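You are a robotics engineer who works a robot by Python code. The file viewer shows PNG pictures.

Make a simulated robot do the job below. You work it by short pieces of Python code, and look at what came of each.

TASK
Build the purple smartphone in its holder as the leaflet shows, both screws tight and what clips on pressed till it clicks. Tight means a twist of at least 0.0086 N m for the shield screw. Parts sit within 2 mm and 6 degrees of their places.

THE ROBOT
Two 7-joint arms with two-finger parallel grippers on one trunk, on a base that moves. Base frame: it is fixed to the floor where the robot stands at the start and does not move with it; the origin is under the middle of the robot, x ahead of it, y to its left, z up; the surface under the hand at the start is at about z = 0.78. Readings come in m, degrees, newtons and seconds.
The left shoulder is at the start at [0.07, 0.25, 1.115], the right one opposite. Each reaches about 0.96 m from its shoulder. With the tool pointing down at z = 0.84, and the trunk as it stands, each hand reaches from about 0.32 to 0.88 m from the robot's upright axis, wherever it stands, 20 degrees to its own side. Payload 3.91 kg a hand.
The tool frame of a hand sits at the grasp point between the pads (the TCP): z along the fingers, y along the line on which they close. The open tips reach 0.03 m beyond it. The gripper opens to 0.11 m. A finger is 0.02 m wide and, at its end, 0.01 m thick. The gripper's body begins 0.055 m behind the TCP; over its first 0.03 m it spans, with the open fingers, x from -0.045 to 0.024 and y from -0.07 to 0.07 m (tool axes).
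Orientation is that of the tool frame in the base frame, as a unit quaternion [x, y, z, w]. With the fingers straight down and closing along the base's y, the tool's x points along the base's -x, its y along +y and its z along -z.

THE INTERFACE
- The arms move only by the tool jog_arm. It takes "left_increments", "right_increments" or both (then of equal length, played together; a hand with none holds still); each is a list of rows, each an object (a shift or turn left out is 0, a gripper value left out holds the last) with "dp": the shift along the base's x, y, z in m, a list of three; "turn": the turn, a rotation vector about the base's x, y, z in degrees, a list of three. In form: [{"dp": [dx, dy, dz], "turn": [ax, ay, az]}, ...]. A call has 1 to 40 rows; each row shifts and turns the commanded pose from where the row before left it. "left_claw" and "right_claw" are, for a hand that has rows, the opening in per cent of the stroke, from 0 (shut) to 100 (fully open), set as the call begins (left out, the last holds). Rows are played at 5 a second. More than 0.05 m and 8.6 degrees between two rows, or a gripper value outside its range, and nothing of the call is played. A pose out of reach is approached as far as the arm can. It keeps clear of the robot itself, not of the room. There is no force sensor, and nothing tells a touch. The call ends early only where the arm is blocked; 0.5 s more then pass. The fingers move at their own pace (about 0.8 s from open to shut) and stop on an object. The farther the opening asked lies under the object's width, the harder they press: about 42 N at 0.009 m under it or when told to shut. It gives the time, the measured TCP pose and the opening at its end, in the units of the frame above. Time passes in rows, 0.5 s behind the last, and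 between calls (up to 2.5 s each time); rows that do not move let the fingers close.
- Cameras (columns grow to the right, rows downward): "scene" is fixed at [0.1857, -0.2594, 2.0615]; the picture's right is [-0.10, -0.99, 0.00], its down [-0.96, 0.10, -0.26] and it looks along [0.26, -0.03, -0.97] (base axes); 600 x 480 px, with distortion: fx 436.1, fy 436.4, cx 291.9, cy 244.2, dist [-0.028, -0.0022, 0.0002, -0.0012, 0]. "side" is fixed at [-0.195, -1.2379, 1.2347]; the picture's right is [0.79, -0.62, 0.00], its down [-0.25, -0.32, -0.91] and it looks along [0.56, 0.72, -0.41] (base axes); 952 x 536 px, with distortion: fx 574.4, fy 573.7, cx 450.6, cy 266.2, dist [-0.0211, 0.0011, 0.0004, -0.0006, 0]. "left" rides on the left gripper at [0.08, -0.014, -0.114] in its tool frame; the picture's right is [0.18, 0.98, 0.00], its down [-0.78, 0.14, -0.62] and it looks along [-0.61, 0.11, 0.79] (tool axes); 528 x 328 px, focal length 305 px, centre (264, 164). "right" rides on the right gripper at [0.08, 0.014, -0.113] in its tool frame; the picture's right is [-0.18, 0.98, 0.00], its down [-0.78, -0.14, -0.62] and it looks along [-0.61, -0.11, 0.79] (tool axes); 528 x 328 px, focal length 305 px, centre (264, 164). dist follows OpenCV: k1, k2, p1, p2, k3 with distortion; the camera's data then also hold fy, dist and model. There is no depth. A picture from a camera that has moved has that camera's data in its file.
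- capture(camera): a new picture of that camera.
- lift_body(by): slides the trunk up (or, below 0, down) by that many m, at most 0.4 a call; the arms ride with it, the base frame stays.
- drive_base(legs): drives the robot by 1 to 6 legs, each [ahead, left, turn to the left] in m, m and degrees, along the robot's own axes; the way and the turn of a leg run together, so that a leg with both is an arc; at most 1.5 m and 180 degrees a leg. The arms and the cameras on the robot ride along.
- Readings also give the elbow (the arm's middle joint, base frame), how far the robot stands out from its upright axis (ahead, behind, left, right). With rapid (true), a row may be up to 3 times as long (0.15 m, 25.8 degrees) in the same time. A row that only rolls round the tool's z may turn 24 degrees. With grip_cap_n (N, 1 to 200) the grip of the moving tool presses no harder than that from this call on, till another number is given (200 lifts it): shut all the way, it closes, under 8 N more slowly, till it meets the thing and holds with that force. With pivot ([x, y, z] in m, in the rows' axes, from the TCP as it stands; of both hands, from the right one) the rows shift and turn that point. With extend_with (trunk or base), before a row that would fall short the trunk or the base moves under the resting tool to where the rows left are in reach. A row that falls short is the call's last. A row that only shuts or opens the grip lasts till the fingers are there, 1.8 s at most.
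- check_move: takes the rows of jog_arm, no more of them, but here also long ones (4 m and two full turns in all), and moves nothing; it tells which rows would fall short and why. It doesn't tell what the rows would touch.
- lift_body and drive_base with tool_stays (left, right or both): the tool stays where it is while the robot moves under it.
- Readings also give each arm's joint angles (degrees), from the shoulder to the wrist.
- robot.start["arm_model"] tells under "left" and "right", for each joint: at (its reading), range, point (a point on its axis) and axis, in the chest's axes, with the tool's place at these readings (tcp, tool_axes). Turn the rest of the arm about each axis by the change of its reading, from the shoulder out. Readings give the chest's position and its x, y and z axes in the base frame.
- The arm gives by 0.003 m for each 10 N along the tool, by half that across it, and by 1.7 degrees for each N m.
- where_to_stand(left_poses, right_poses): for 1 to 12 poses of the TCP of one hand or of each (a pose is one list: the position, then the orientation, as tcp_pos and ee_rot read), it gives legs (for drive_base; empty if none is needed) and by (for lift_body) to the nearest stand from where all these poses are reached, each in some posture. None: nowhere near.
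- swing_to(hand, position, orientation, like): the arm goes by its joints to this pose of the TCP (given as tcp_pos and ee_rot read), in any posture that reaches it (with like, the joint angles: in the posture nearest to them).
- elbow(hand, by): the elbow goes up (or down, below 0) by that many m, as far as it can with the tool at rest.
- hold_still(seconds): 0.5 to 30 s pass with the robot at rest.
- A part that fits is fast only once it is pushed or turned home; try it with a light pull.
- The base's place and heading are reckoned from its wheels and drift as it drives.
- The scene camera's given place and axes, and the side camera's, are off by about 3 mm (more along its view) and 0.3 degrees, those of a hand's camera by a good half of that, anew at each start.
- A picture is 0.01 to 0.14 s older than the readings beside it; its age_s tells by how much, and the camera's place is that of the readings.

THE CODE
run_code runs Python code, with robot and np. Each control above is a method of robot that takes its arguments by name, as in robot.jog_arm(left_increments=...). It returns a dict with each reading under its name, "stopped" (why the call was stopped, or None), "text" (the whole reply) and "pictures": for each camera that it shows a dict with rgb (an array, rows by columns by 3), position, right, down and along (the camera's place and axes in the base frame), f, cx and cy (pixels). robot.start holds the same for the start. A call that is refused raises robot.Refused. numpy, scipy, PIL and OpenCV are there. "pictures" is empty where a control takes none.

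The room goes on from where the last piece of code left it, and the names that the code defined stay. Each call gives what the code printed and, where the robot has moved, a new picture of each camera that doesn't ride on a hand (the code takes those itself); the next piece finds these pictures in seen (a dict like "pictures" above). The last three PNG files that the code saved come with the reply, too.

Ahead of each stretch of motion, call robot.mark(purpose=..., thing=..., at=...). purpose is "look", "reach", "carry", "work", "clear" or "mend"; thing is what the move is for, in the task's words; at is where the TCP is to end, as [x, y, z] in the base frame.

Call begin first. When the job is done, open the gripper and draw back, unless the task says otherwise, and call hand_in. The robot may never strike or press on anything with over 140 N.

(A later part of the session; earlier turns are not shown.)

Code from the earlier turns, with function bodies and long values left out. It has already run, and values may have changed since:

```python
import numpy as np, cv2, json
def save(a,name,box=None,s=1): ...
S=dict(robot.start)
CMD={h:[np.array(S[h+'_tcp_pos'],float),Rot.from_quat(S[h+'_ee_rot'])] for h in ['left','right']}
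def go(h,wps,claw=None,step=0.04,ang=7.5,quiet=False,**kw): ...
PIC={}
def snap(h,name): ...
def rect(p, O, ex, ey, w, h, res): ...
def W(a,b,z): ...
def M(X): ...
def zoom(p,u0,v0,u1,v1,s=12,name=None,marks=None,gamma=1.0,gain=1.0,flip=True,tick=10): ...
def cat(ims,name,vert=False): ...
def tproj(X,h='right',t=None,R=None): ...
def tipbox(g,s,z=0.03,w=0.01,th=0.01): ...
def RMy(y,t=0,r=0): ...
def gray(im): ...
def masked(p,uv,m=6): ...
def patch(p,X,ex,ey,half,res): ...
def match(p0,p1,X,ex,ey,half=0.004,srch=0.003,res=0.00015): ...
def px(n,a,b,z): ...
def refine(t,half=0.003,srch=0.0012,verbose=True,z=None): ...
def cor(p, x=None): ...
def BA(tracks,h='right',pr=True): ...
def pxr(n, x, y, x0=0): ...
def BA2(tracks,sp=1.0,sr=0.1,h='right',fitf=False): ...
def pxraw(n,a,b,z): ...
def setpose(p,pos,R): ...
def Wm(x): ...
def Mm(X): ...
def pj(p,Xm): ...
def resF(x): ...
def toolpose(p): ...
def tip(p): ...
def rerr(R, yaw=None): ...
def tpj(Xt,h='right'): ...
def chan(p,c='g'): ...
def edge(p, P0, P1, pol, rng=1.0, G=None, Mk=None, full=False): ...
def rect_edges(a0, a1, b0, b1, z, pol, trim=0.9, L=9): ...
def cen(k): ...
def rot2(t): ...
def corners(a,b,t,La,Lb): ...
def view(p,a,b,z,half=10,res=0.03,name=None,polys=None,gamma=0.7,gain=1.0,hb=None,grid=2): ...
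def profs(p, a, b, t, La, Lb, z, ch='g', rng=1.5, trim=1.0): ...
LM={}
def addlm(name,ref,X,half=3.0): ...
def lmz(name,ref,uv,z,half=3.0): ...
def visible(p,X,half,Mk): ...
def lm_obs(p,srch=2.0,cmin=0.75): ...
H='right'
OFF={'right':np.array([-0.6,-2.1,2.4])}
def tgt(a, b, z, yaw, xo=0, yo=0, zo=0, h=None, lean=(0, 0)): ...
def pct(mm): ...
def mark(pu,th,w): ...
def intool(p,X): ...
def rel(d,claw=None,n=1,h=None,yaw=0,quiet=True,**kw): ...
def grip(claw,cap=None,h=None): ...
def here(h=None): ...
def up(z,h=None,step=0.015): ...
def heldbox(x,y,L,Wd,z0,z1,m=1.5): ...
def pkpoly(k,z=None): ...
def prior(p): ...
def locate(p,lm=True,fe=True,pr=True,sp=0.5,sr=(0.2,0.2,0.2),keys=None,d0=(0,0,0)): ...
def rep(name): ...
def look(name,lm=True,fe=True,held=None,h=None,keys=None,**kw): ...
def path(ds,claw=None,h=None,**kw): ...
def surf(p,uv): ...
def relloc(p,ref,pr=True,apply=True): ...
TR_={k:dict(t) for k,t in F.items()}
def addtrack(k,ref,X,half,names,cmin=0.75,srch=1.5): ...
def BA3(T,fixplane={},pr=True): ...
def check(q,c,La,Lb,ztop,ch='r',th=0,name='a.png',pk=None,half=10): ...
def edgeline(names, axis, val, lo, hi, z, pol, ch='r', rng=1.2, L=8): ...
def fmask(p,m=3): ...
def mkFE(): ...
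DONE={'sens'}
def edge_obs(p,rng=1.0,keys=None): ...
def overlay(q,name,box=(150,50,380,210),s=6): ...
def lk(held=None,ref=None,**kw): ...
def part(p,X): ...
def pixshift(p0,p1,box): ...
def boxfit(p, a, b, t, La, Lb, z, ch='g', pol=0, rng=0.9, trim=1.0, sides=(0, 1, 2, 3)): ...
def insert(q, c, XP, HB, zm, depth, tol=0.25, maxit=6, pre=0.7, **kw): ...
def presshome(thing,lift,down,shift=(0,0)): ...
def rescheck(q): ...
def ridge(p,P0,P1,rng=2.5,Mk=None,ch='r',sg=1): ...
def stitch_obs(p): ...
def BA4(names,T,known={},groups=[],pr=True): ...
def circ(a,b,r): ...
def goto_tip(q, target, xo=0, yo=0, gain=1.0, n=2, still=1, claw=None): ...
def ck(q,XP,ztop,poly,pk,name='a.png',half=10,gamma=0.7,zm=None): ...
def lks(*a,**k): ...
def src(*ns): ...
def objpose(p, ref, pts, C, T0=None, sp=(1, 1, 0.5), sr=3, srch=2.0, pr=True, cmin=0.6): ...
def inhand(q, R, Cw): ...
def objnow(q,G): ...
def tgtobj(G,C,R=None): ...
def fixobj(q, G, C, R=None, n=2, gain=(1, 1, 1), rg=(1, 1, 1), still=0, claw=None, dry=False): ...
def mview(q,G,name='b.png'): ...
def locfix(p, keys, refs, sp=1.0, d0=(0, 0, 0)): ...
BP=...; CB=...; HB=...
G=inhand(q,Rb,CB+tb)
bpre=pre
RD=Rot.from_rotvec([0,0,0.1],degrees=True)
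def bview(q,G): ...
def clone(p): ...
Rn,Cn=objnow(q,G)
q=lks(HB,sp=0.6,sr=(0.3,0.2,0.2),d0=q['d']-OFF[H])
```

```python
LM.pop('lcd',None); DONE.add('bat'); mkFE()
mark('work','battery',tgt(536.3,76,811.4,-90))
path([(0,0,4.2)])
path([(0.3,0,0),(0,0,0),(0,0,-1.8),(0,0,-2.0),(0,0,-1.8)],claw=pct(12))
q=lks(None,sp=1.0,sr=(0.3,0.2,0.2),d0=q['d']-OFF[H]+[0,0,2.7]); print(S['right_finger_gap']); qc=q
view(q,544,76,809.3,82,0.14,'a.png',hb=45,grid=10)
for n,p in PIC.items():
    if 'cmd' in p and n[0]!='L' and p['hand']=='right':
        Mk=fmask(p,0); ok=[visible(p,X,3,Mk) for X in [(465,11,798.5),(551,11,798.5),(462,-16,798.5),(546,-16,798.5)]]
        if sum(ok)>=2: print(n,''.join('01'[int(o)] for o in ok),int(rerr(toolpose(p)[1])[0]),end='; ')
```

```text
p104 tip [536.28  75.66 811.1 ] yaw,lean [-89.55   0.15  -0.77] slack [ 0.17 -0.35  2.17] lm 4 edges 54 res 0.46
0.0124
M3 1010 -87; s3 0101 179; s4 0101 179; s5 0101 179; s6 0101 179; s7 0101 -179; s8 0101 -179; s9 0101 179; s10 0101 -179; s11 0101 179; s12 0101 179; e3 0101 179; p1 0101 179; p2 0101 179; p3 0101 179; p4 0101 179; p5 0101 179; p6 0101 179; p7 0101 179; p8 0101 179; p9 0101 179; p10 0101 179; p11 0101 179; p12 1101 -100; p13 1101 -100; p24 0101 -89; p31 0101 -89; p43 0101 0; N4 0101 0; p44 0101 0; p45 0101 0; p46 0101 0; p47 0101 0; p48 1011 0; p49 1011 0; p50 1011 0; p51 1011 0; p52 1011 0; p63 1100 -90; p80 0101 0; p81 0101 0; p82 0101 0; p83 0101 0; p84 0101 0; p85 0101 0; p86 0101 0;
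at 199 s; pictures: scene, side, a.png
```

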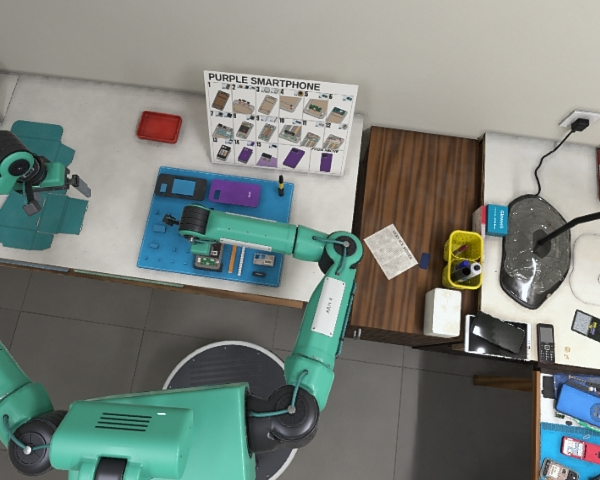

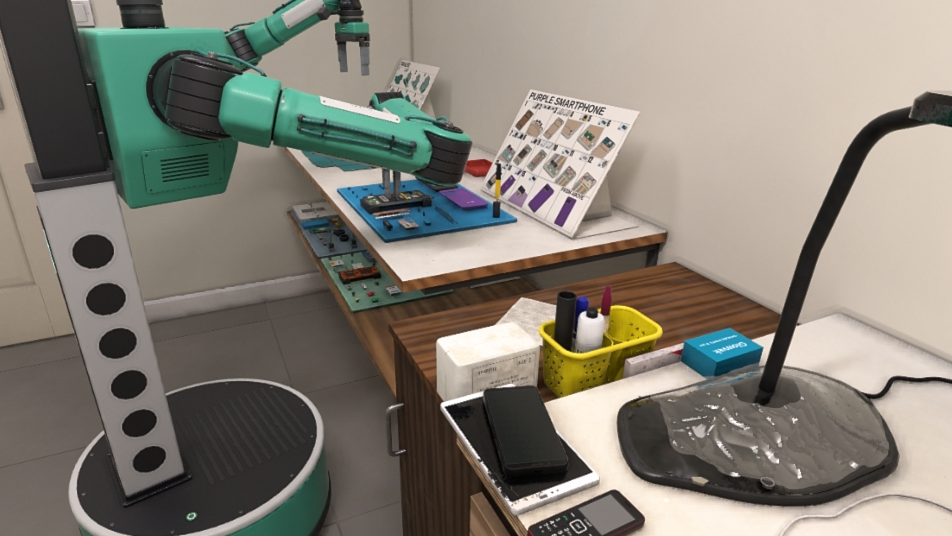

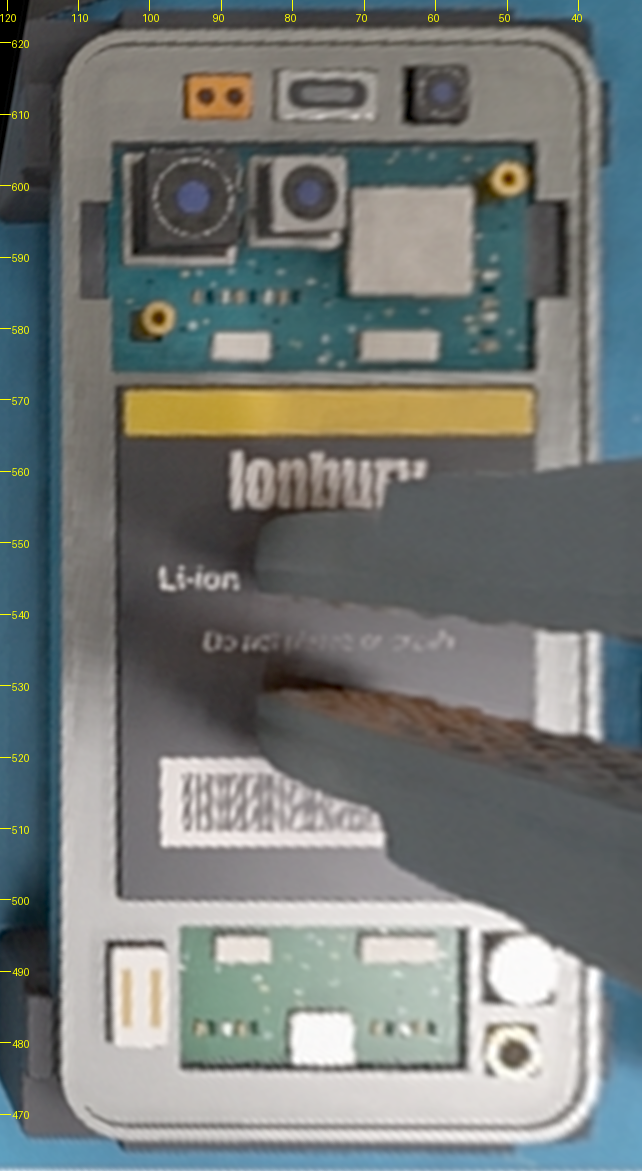

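```python
cat([view(PIC[n],507,-3,798.5,55,0.13,hb=27,grid=5) for n in('p52','p12','p63','p44')],'a.png')
cat([zoom(PIC['p63'],200,150,400,205,7,gamma=0.7),zoom(PIC['p99'],150,160,350,215,7,gamma=0.7)],'b.png',True)
cat([zoom(PIC['p52'],100,50,230,215,5,gamma=0.7),zoom(PIC['p86'],0,40,160,170,6,gamma=0.7)],'c.png')
```

```text
at 199 s; pictures: a.png, b.png, c.png
```

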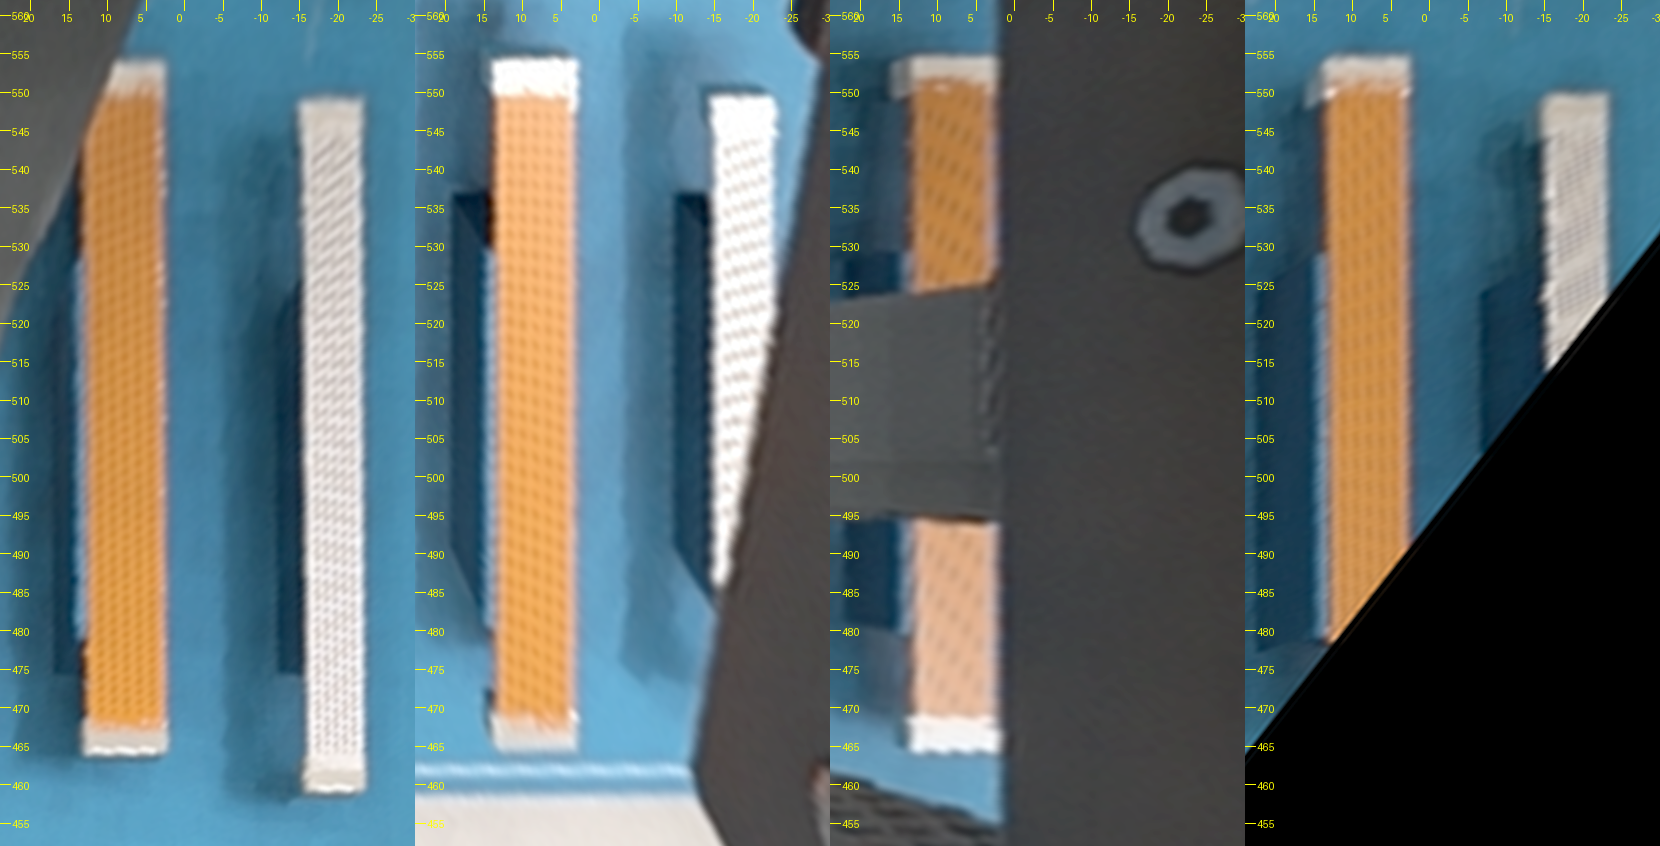

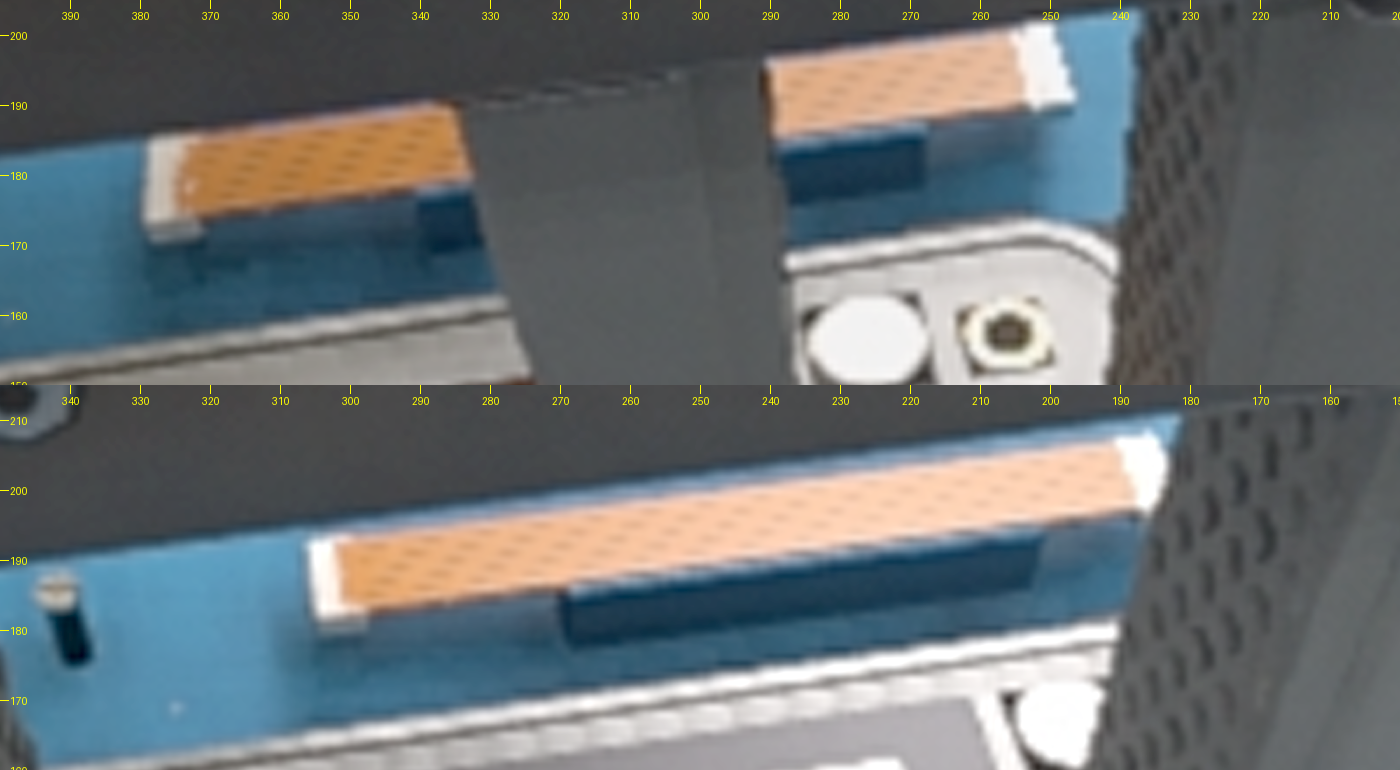

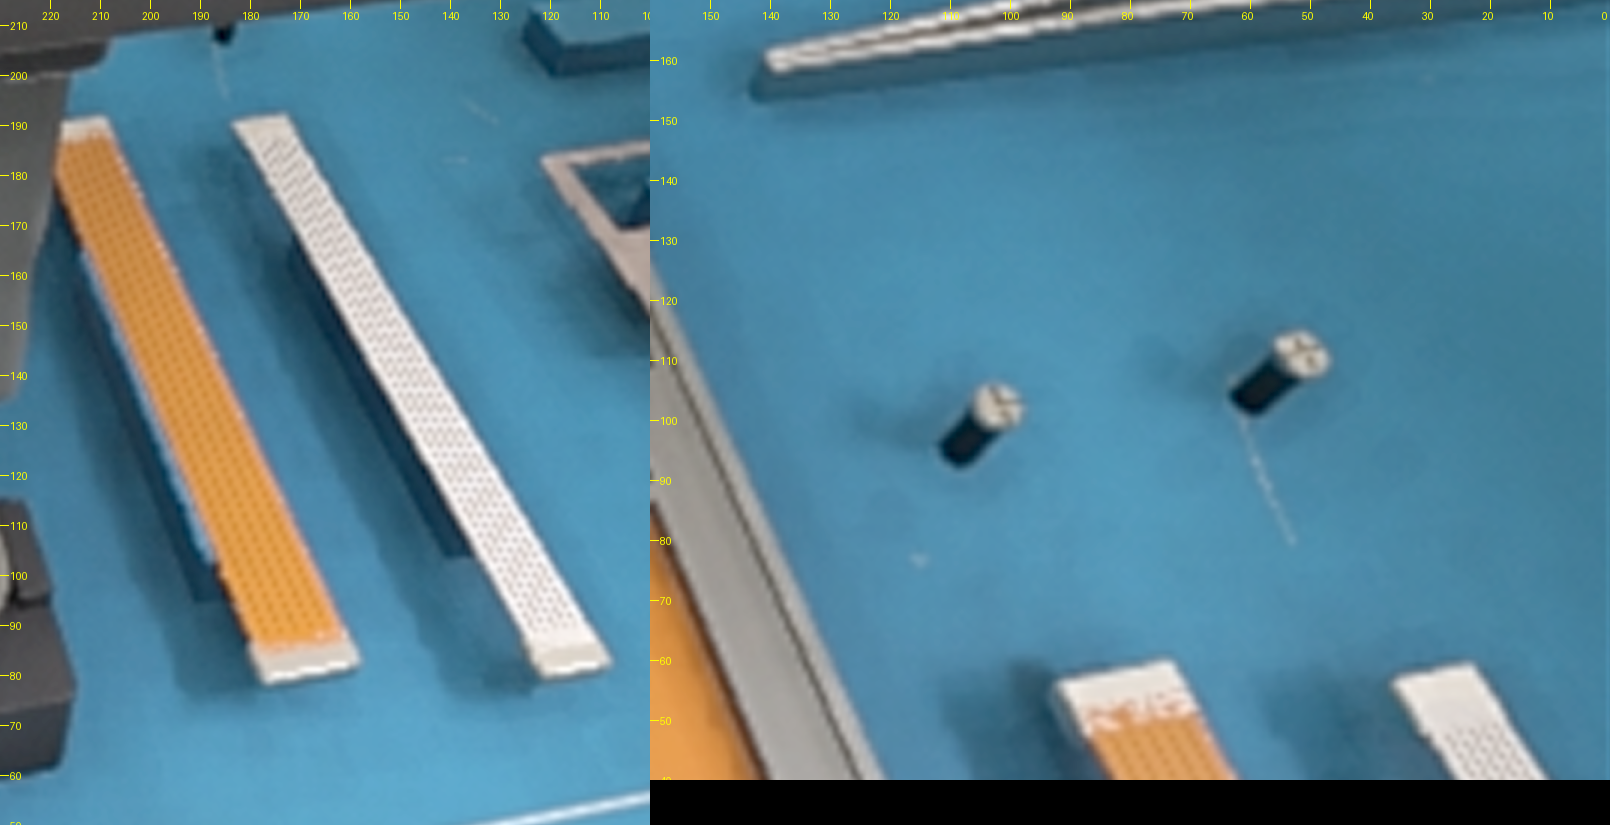

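```python
robot.mark(purpose='clear',thing='battery',at=[round(float(x),4) for x in up(820)[0]])
path([(0,0,5),(0,-2,6)])
OFF[H]=np.array([3.3,-2.6,1.9])
w=tgt(504.5,-19.1,802.5,0.3)
mark('reach','white flex cable',tgt(504.5,-19.1,797.3,0.3))
go(H,[tgt(508,-8,821,-8),tgt(504.5,-19.1,810,0.3)+(0.016,),w+(0.008,)],claw=pct(15),grip_cap_n=5)
q=lks(None,sp=1.3); print([l[0] for l in q['lo']]); rescheck(q)
save(q['rgb'],'a.png',s=2)
view(q,507,-3,798.5,55,0.1,'b.png',hb=35,grid=5)
```

```text
right t 204.0 pos [ 0.4845 -0.1362  0.8312] err mm [ 1.7 -0.6  0.6] rot err [-0.2   0.25 -0.17] gap 0.0142 stopped None
  p105 tip [504.7  -19.1  802.56] yaw,lean [ 0.19 -0.    0.03] slack [0.2  0.   0.06] lm 0 edges 7 res 0.16
[]
{('rim', (-1, 0)): (-0.0, 7)}
at 205 s; pictures: scene, side, a.png, b.png
```

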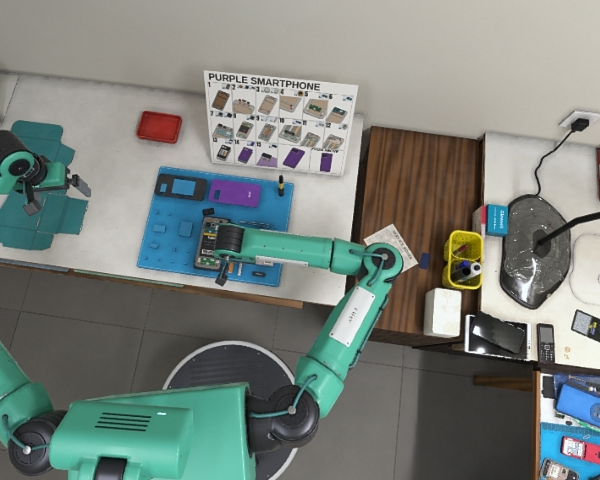

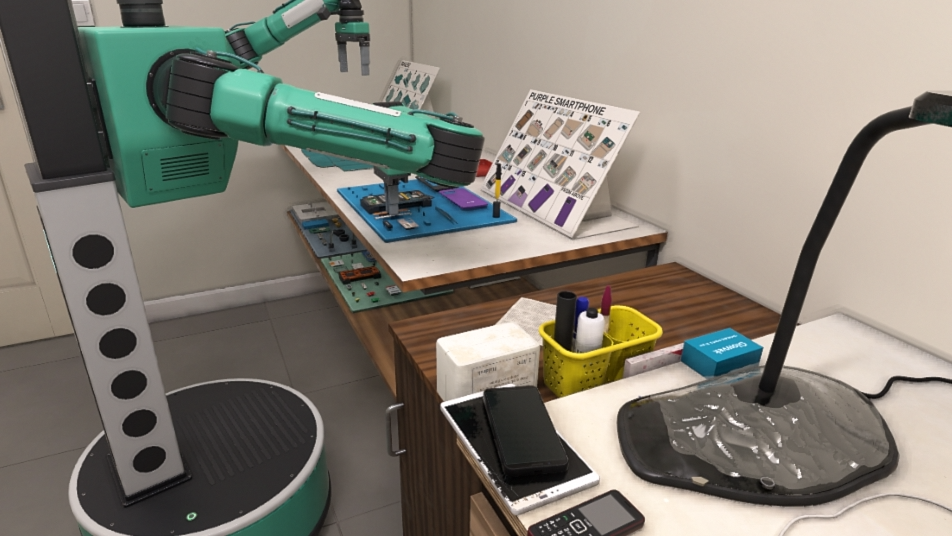

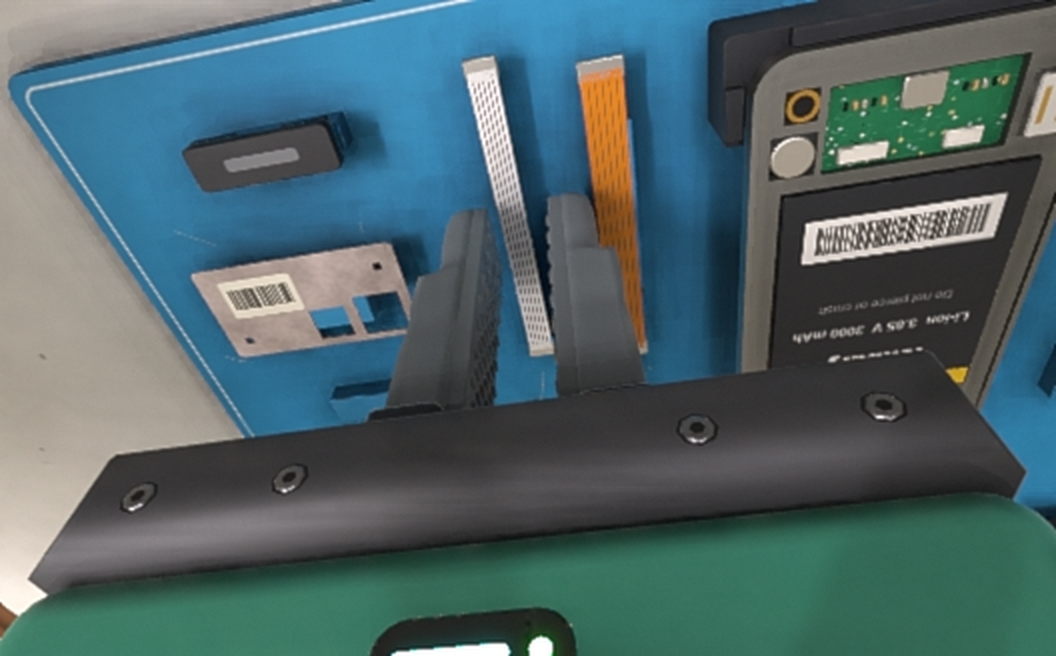

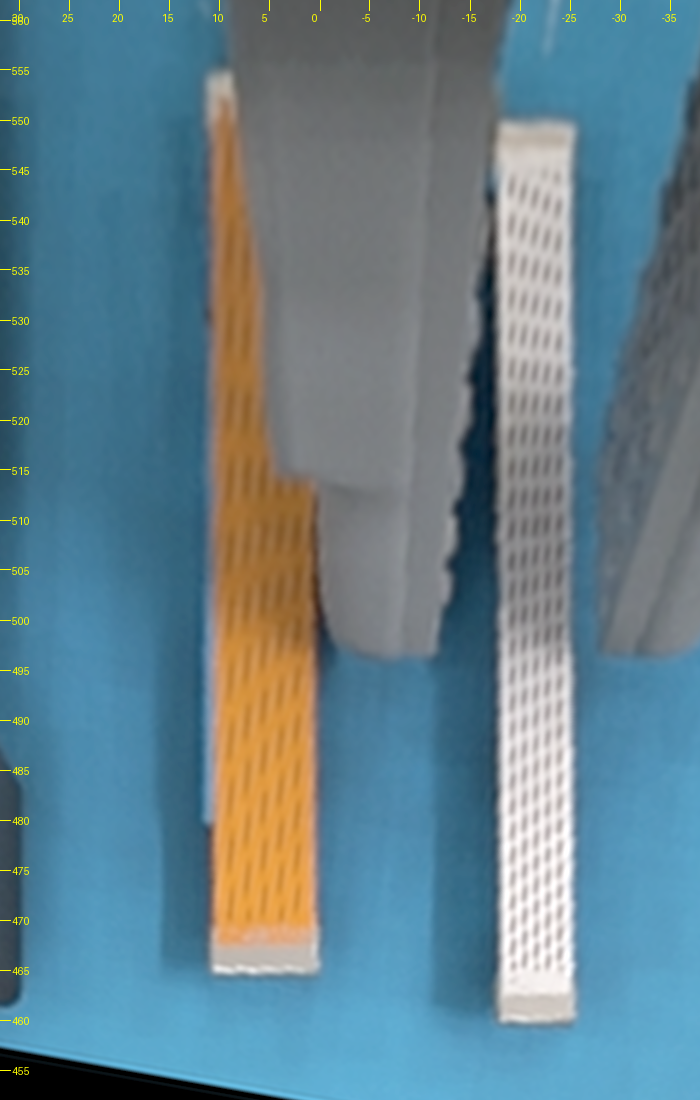

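```python
locate(q,sp=1.0,d0=(0.2,2.4,0)); q['d']=tip(q)-Mm(q['cmd'][0]+q['cmd'][1].apply([0,0,0.03])); print(tip(q),rerr(toolpose(q)[1])); rescheck(q)
for k in list(TR_):
    if k[0] in 'cm' or k in('bcam','scam','fcam','ear','sens','ion','mah','bli','bion','bbar','pk','pkc','lcd'): TR_.pop(k)
ph=['p104','p103','p105']; fl=['p105','p52','p12','p44','p86','p63','M3','p13','p49']
for k,X,hf in [('kc1',(493.1,86.9,809.3),5),('kc2',(493.1,65.2,809.3),6),('kusb',(480.5,75.5,809.3),5.5),('kr1',(482,89.5,808.5),4),('kr2',(482,64,808.5),4),('kb1',(508.3,98.5,811.3),3),('kb2',(519.5,98.5,811.3),3),('kb3',(508.3,53.5,811.3),3),('kli',(545,95,811.3),4)]:
    addtrack(k,'p104',X,hf,ph,cmin=0.6)
for k,X,hf in [('fo1',(465.5,12.3,798.5),2.5),('fo2',(465.5,3.8,798.5),2.5),('fo3',(554,12.5,798.5),2),('fw1',(461,-19,798.5),5),('fw2',(549,-19.3,798.5),5)]:
    addtrack(k,'p105',X,hf,fl,cmin=0.7)
for k in['sh1','sh2','bar1','bar2']: X,ref,hf=LM[k]; addtrack(k,ref,X,hf,['p105'],cmin=0.6)
names=['p104','p103','p105','p52','p12','p44','p86','p63','p49','M4','s1']
Xs,st_=BA4(names,TR_)
cat([view(PIC[n],500,-82,798.5,48,0.13,hb=42,grid=5) for n in('p105','M4')],'a.png')
```

```text
located: shift [ 0.1   2.25 -0.31] rot [ 0.14  0.2  -0.17] sd [0.08 0.05 0.13] lm ['sh1', 'sh2', 'bar1', 'bar2'] edges 30 med res 0.25
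[504.6004 -16.8512 802.1889] [ 0.1338 -0.1954  0.1423]
{('rim', (0, -1)): (0.0, 13), ('rim', (-1, 0)): (0.0, 8), ('rim', (0, 1)): (0.01, 9)}
kc1 ['p104', 'p105']; kc2 ['p104']; kusb ['p104', 'p105']; kr1 ['p104', 'p105']; kr2 ['p104']; kb1 ['p104', 'p103', 'p105']; kb2 ['p104', 'p103', 'p105']; kb3 ['p104']; kli ['p104', 'p103', 'p105']; fo1 ['p105', 'p52', 'p12', 'p63', 'M3', 'p13', 'p49']; fo2 ['p105', 'p52', 'p12', 'M3', 'p13', 'p49']; fo3 ['p105', 'p12', 'p44', 'p86', 'p63', 'p13']; fw1 ['p105', 'p52', 'M3', 'p49']; fw2 ['p105', 'p52', 'p44', 'p86', 'p49']; sh1 ['M4', 'S0', 's1', 's2', 'p105']; sh2 ['M4', 'S0', 's3', 's9', 's12', 'p105']; bar1 ['M4', 's1', 's2', 'p105']; bar2 ['M4', 's1', 's2', 'p105']; p104 [ 0.26 -0.25  2.43 -0.37  0.05  0.07] 11 tip [536.37  75.75 811.36]
p103 [ 0.31  0.39 -0.1  -0.29  0.56 -0.28] 6 tip [536.12  76.4  810.23]
p105 [-0.16  2.34 -0.21  0.   -0.05 -0.28] 6 tip [504.34 -16.76 802.29]
p52 [ 0.53  0.39  2.68  0.16 -0.19  0.06] 14 tip [488.28  53.89 811.32]
p12 [ 0.9  -0.88 -0.49 -0.54  0.1   0.06] 2 tip [627.28  17.89 796.51]
p44 [ 0.93  0.36  1.94 -0.09 -0.19  0.1 ] 6 tip [517.13 146.26 807.94]
p86 [ 0.21  0.36  3.68 -0.23  0.15  0.12] 0 tip [596.87  95.83 814.42]
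p63 [ 0.34  1.52  0.02 -0.4   0.51 -0.39] 5 tip [487.39  75.68 811.27]
p49 [ 1.2   0.04 -0.19 -0.17 -0.25 -0.01] 17 tip [485.11  50.44 811.11]
M4 [-3.43  0.72 -0.03  0.05  0.07  0.23] 7 tip [ 559.87 -109.88  809.87]
s1 [-3.32  0.36  0.2   0.    0.37 -0.19] 4 tip [ 561.33 -110.49  793.7 ]
stitch {'L': np.float64(286.5), 'N': np.float64(448.71)} cost 157.5 955
speck [613.08 -71.03 787.45] 0.0 2 | sh1 [ 527.56 -108.13  797.93] 0.1 3 | sh2 [508.73 -60.21 797.98] 0.0 2 | bar1 [ 515.21 -104.15  797.86] 0.1 3 | bar2 [515.25 -88.12 797.83] 0.1 3 | kc1 [493.11  86.89 809.51] 0.1 2 | kusb [480.41  75.53 809.49] 0.1 2 | kr1 [481.95  89.55 808.79] 0.0 2 | kb1 [508.26  98.45 811.39] 0.0 3 | kb2 [519.54  98.43 811.39] 0.0 3 | kli [545.11  94.91 811.29] 0.1 3 | fo1 [465.3   12.51 798.13] 0.2 5 | fo2 [465.19   4.   798.24] 0.4 4 | fo3 [554.27  12.57 798.37] 0.3 5 | fw1 [460.69 -18.89 798.1 ] 0.3 3 | fw2 [549.53 -19.37 798.02] 0.2 5 |
at 205 s; pictures: a.png
```

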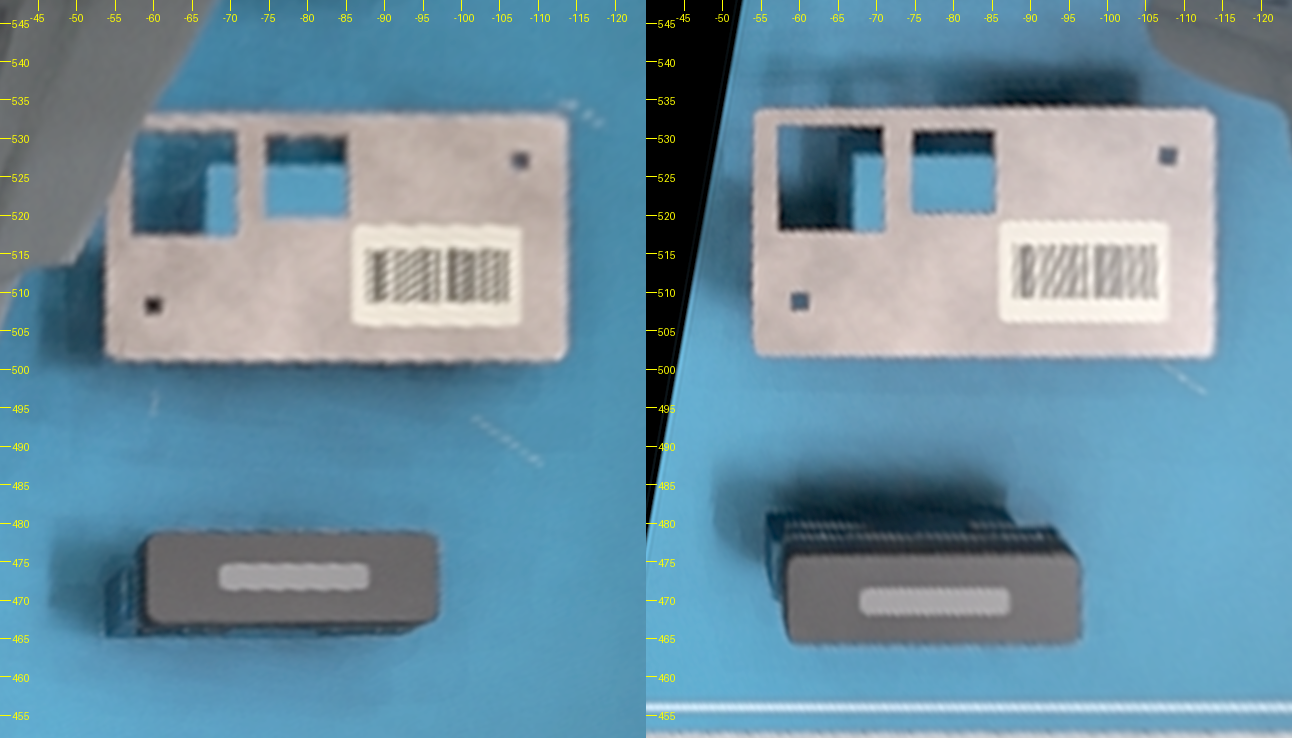

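```python
for k in['sh1','sh2','bar1','bar2']: LM[k]=(Xs[k],'M4',LM[k][2])
LM.pop('speck',None)
for k in['kc1','kusb','kr1','kb1','kb2','kli']: addlm(k,'p105',Xs[k],{'kc1':5,'kusb':5.5,'kr1':4,'kli':4}.get(k,3))
for k in['fo1','fo2','fw1','fw2']: addlm(k,'p105',Xs[k],5 if k[1]=='w' else 2.5)
addlm('kmic','p105',(479.7,50,810.7),4); addlm('kvib','p105',(491.3,49.1,810.7),5.5)
profs(q,504.9,-19.15,0,89.2,7.8,798.1,'r',rng=1.5,trim=2); boxfit(q,504.9,-19.15,0,89.2,7.8,798.1,'r',pol=-1,rng=0.9,trim=6,sides=(1,3))
OFF[H]=q['d'].copy()
goto_tip(q,[504.9,-19.15,796.9],n=2,still=0,claw=pct(11.3))
q=lks(None,sp=0.6); pre=q; print([l[0] for l in q['lo']]); e=np.array([504.9,-19.15,796.9])-tip(q); print(e)
view(q,505,-15,798.1,50,0.1,'b.png',[corners(504.9,-19.15,0,89.2,7.8)],hb=25,grid=5)
```

```text
+a slope -0.84 [(0.09, -84)]
   -b slope -0.15 [(-1.23, 73), (-0.27, -154)]
   -a slope 0.24 [(0.78, -212)]
   +b slope 0.10 [(-1.29, 86), (-0.36, -182)]
   -b off -0.30 turn -0.1 n 25 sd 0.06
   +b off -0.36 turn 0.1 n 25 sd 0.05
  p106 tip [505.11 -18.84 796.53] yaw,lean [0.27 0.01 0.07] slack [ 0.21  0.31 -0.37] lm 15 edges 25 res 0.46
['sh1', 'sh2', 'bar1', 'bar2', 'kc1', 'kusb', 'kr1', 'kb1', 'kb2', 'kli', 'fo1', 'fo2', 'fw1', 'kmic', 'kvib']
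[-0.2137 -0.3148  0.3666]
at 206 s; pictures: scene, side, b.png
```

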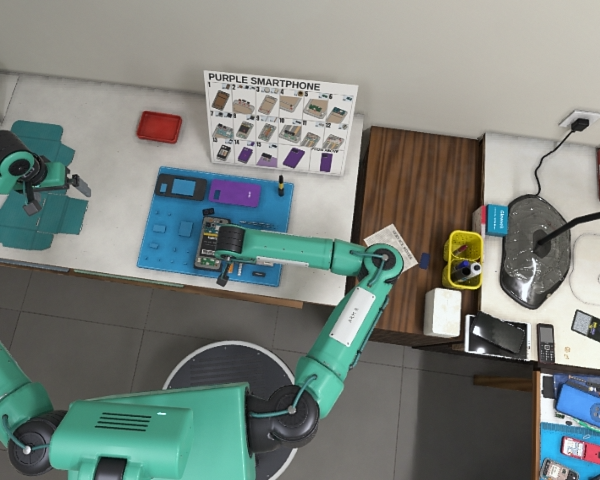

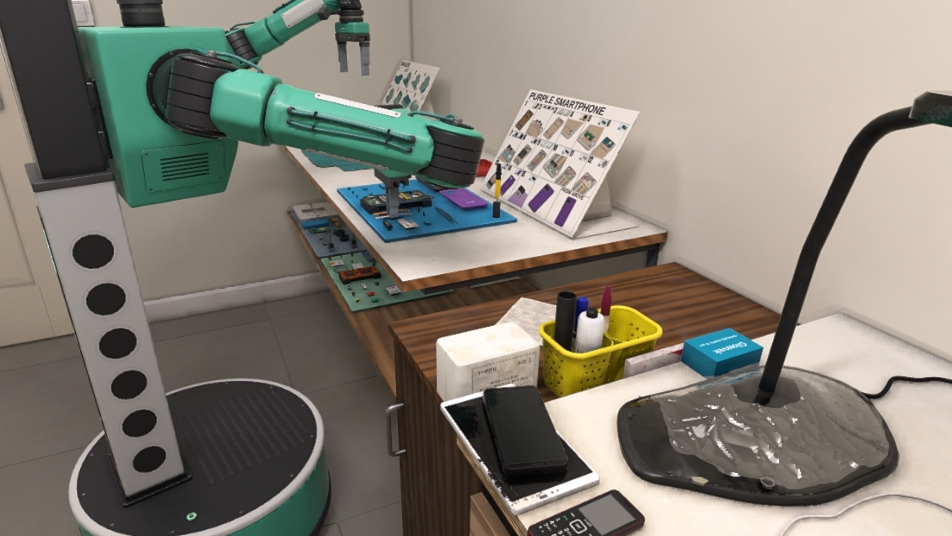

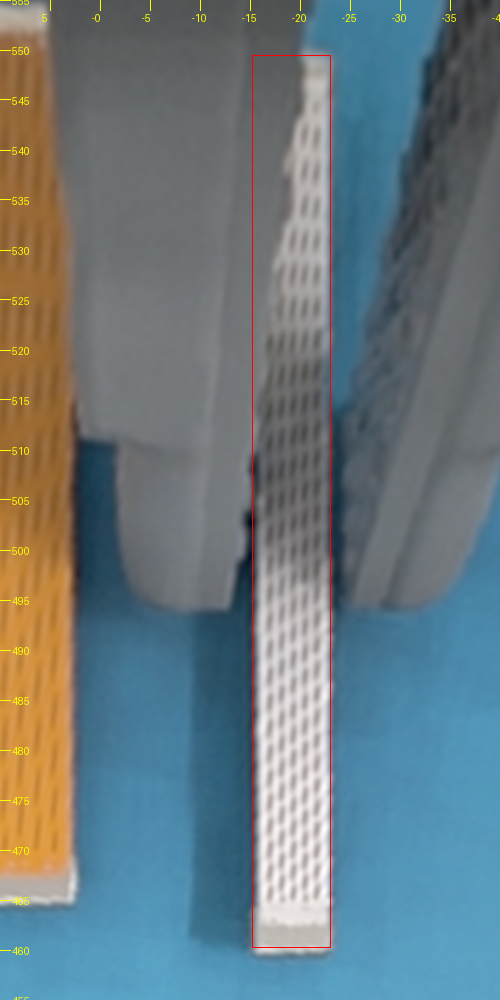

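```python
grip(0,5)
for k in['fw1','fw2']: LM.pop(k)
HB=heldbox(0,0,90,8,27.5,31.5)
q=lks(HB,sp=0.5,d0=q['d']-OFF[H])
view(q,505,-15,798.1,50,0.1,'b.png',[corners(504.9,-19.15,0,89.2,7.8)],hb=25,grid=5)
cat([zoom(p,215,20,300,190,6,gamma=0.8) for p in (pre,q)],'a.png')
```

```text
gap 0.0049 t 207.2
  p107 tip [504.96 -19.28 796.7 ] yaw,lean [ 0.19 -0.06 -0.1 ] slack [ 0.06 -0.13 -0.2 ] lm 14 edges 25 res 0.43
at 208 s; pictures: scene, side, b.png, a.png
```

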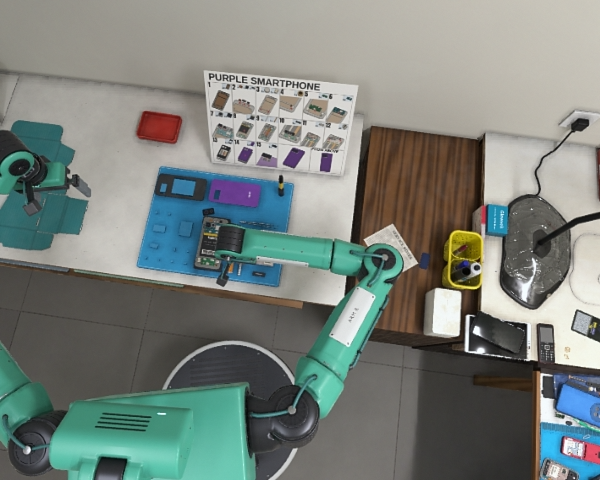

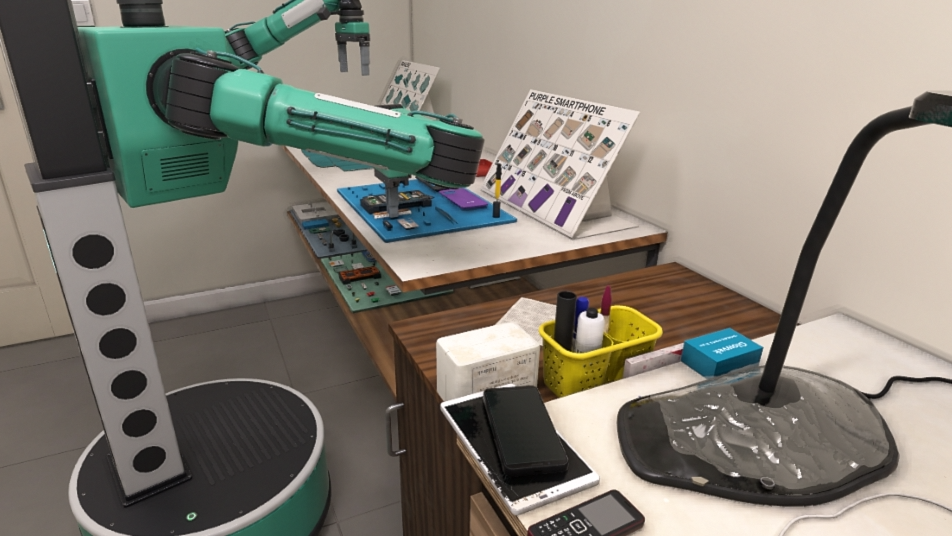

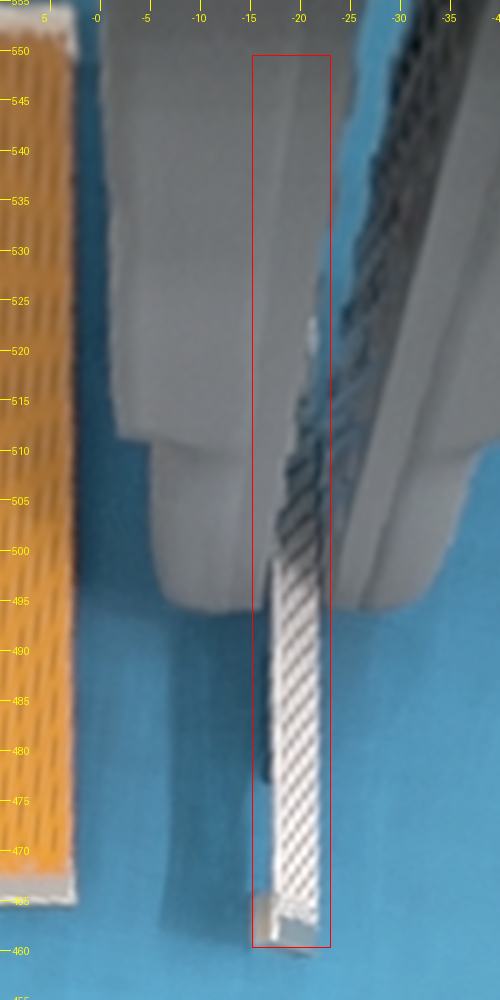

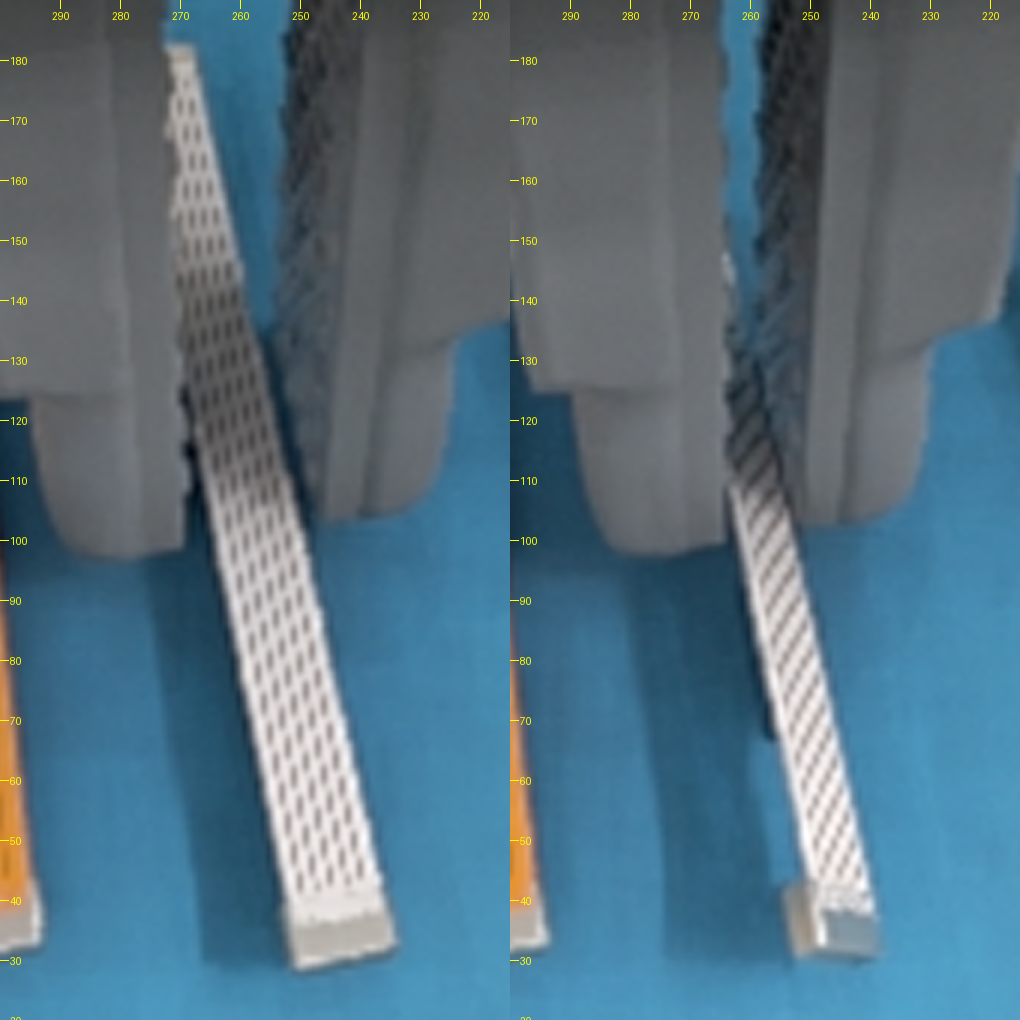

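```python
robot.mark(purpose='mend',thing='white flex cable',at=[round(float(x),4) for x in CMD[H][0]])
grip(pct(8.8))
q=lks(HB,sp=0.5,d0=q['d']-OFF[H])
view(q,505,-15,798.1,50,0.1,'b.png',[corners(504.9,-19.15,0,89.2,7.8)],hb=25,grid=5)
cat([zoom(p,215,20,300,190,6,gamma=0.8) for p in (pre,q)],'a.png')
```

```text
gap 0.0076 t 209.0
  p108 tip [504.97 -18.99 796.52] yaw,lean [0.17 0.02 0.21] slack [ 0.07  0.16 -0.38] lm 14 edges 25 res 0.43
at 209 s; pictures: scene, side, b.png, a.png
```

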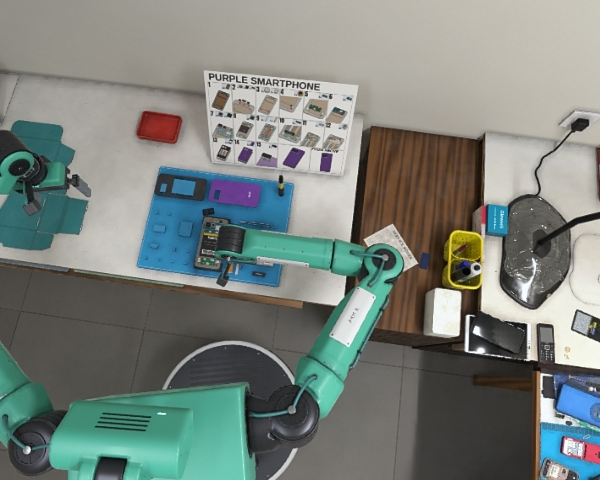

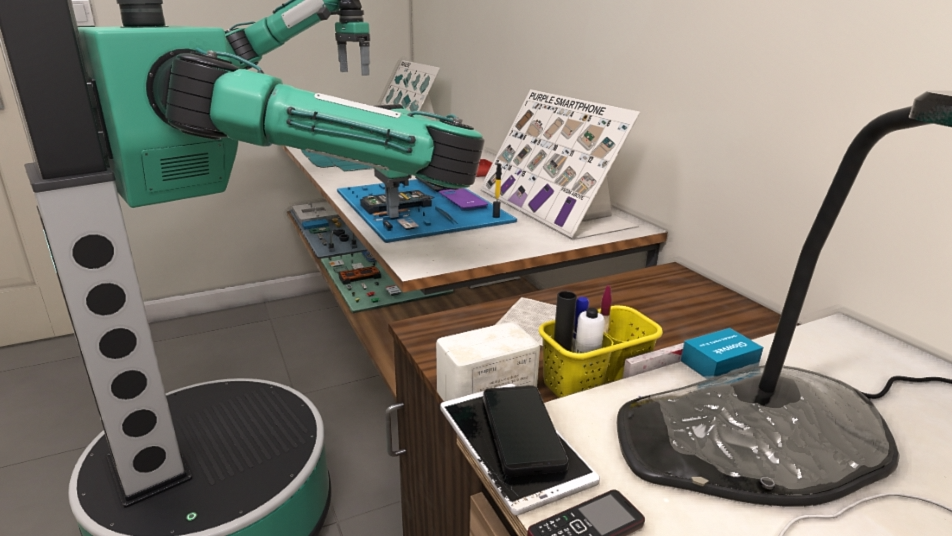

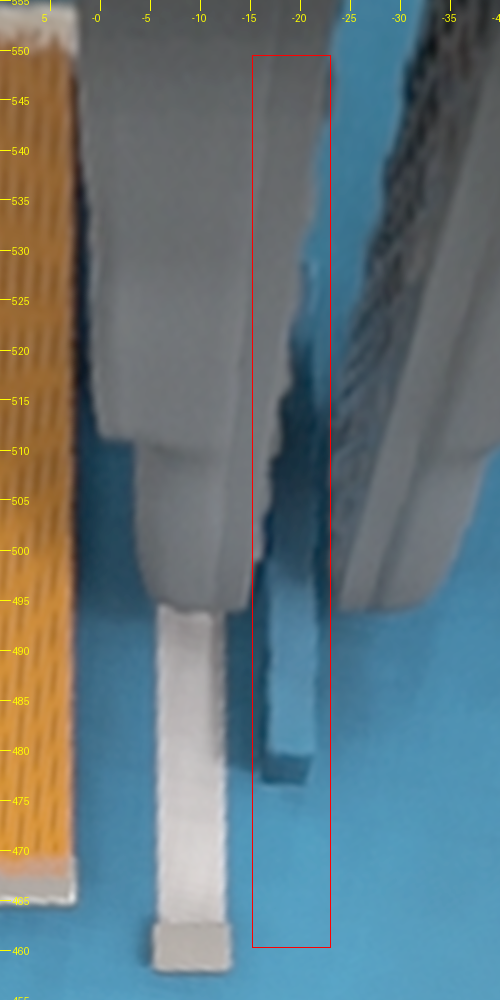

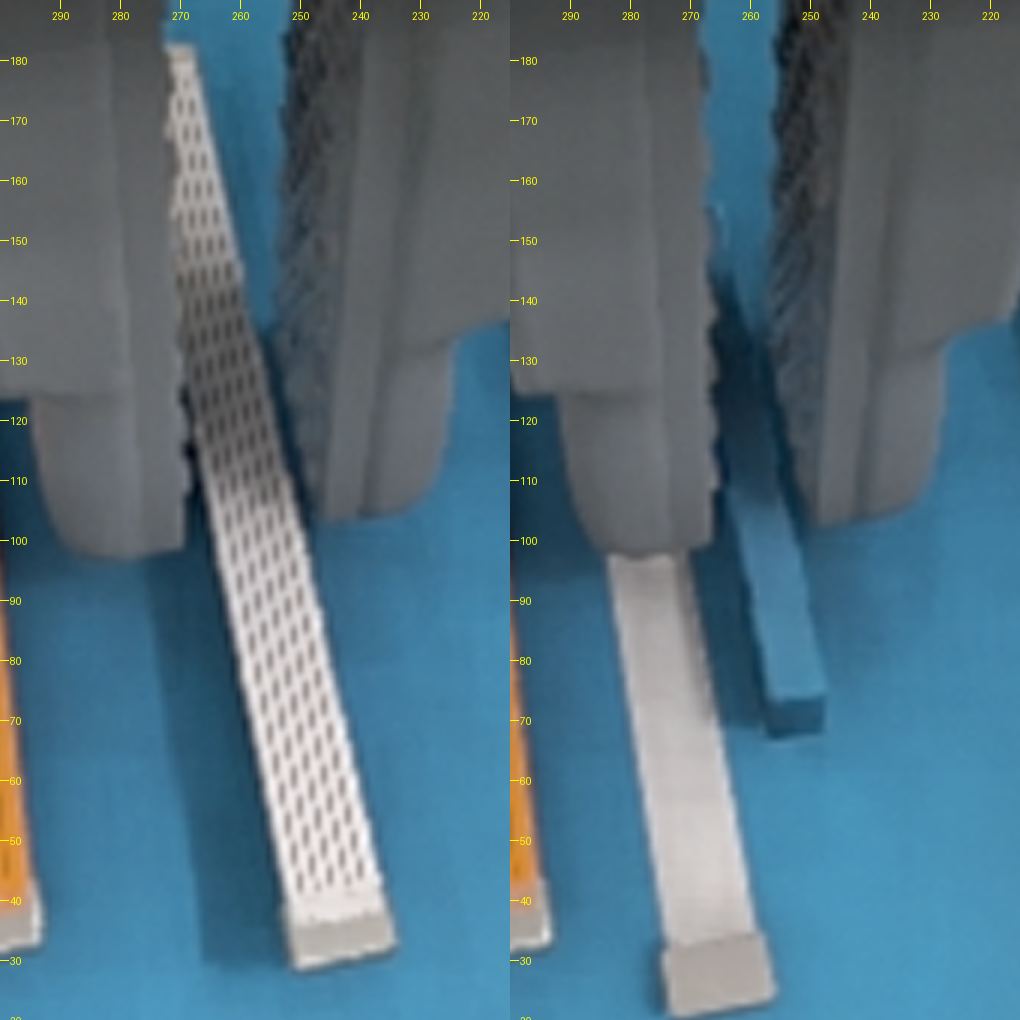

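```python
qf=q
profs(PIC['p106'],509.5,8.0,0,89.4,11,798.1,'r',rng=1.8,trim=2); profs(PIC['p105'],509.5,8.0,0,89.4,11,798.1,'r',rng=1.8,trim=2)
robot.mark(purpose='clear',thing='white flex cable',at=[round(float(x),4) for x in up(806)[0]])
path([(0,0,4),(0,0,6)])
w=tgt(509.4,8.0,801.5,-90,1.5,0)
mark('reach','orange flex cable',tgt(509.4,8.0,796.3,-90,1.5,0))
go(H,[tgt(507,-8,822,-25),tgt(509.4,3,822,-75,1.5,0),tgt(509.4,7,812,-90,1.5,0),w+(0.011,)],claw=pct(97))
q=lks(None,sp=1.3); print([l[0] for l in q['lo']]); rescheck(q)
save(q['rgb'],'a.png',s=2)
view(q,507,0,798.1,55,0.1,'b.png',[corners(509.4,8,0,89.4,11)],hb=35,grid=5)
```

```text
+a slope -0.91 [(0.39, -77)]
   -b slope 0.04 [(-0.3, -82)]
   -a slope 0.28 [(-0.57, 79), (0.12, -218)]
   +b slope -0.12 [(-0.42, -95)]
   +a slope -0.88 [(-1.17, -4), (0.57, -8)]
   -b slope 0.02 [(-0.45, -71)]
   -a slope 0.27 [(-0.39, 68), (0.33, -219)]
   +b slope -0.10 [(-0.33, -97)]
right t 213.4 pos [ 0.4941 -0.1141  0.8289] err mm [ 0.8  0.1 -0.9] rot err [-0.17  0.59  0.24] gap 0.0962 stopped None
  p109 tip [508.92   5.74 800.16] yaw,lean [-89.7   -0.27  -0.25] slack [-0.48 -0.76 -1.34] lm 4 edges 27 res 0.21
['fo1', 'fo2', 'kmic', 'kvib']
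{('rim', (0, -1)): (-0.01, 23), ('rim', (-1, 0)): (0.02, 4)}
at 214 s; pictures: scene, side, a.png, b.png
```

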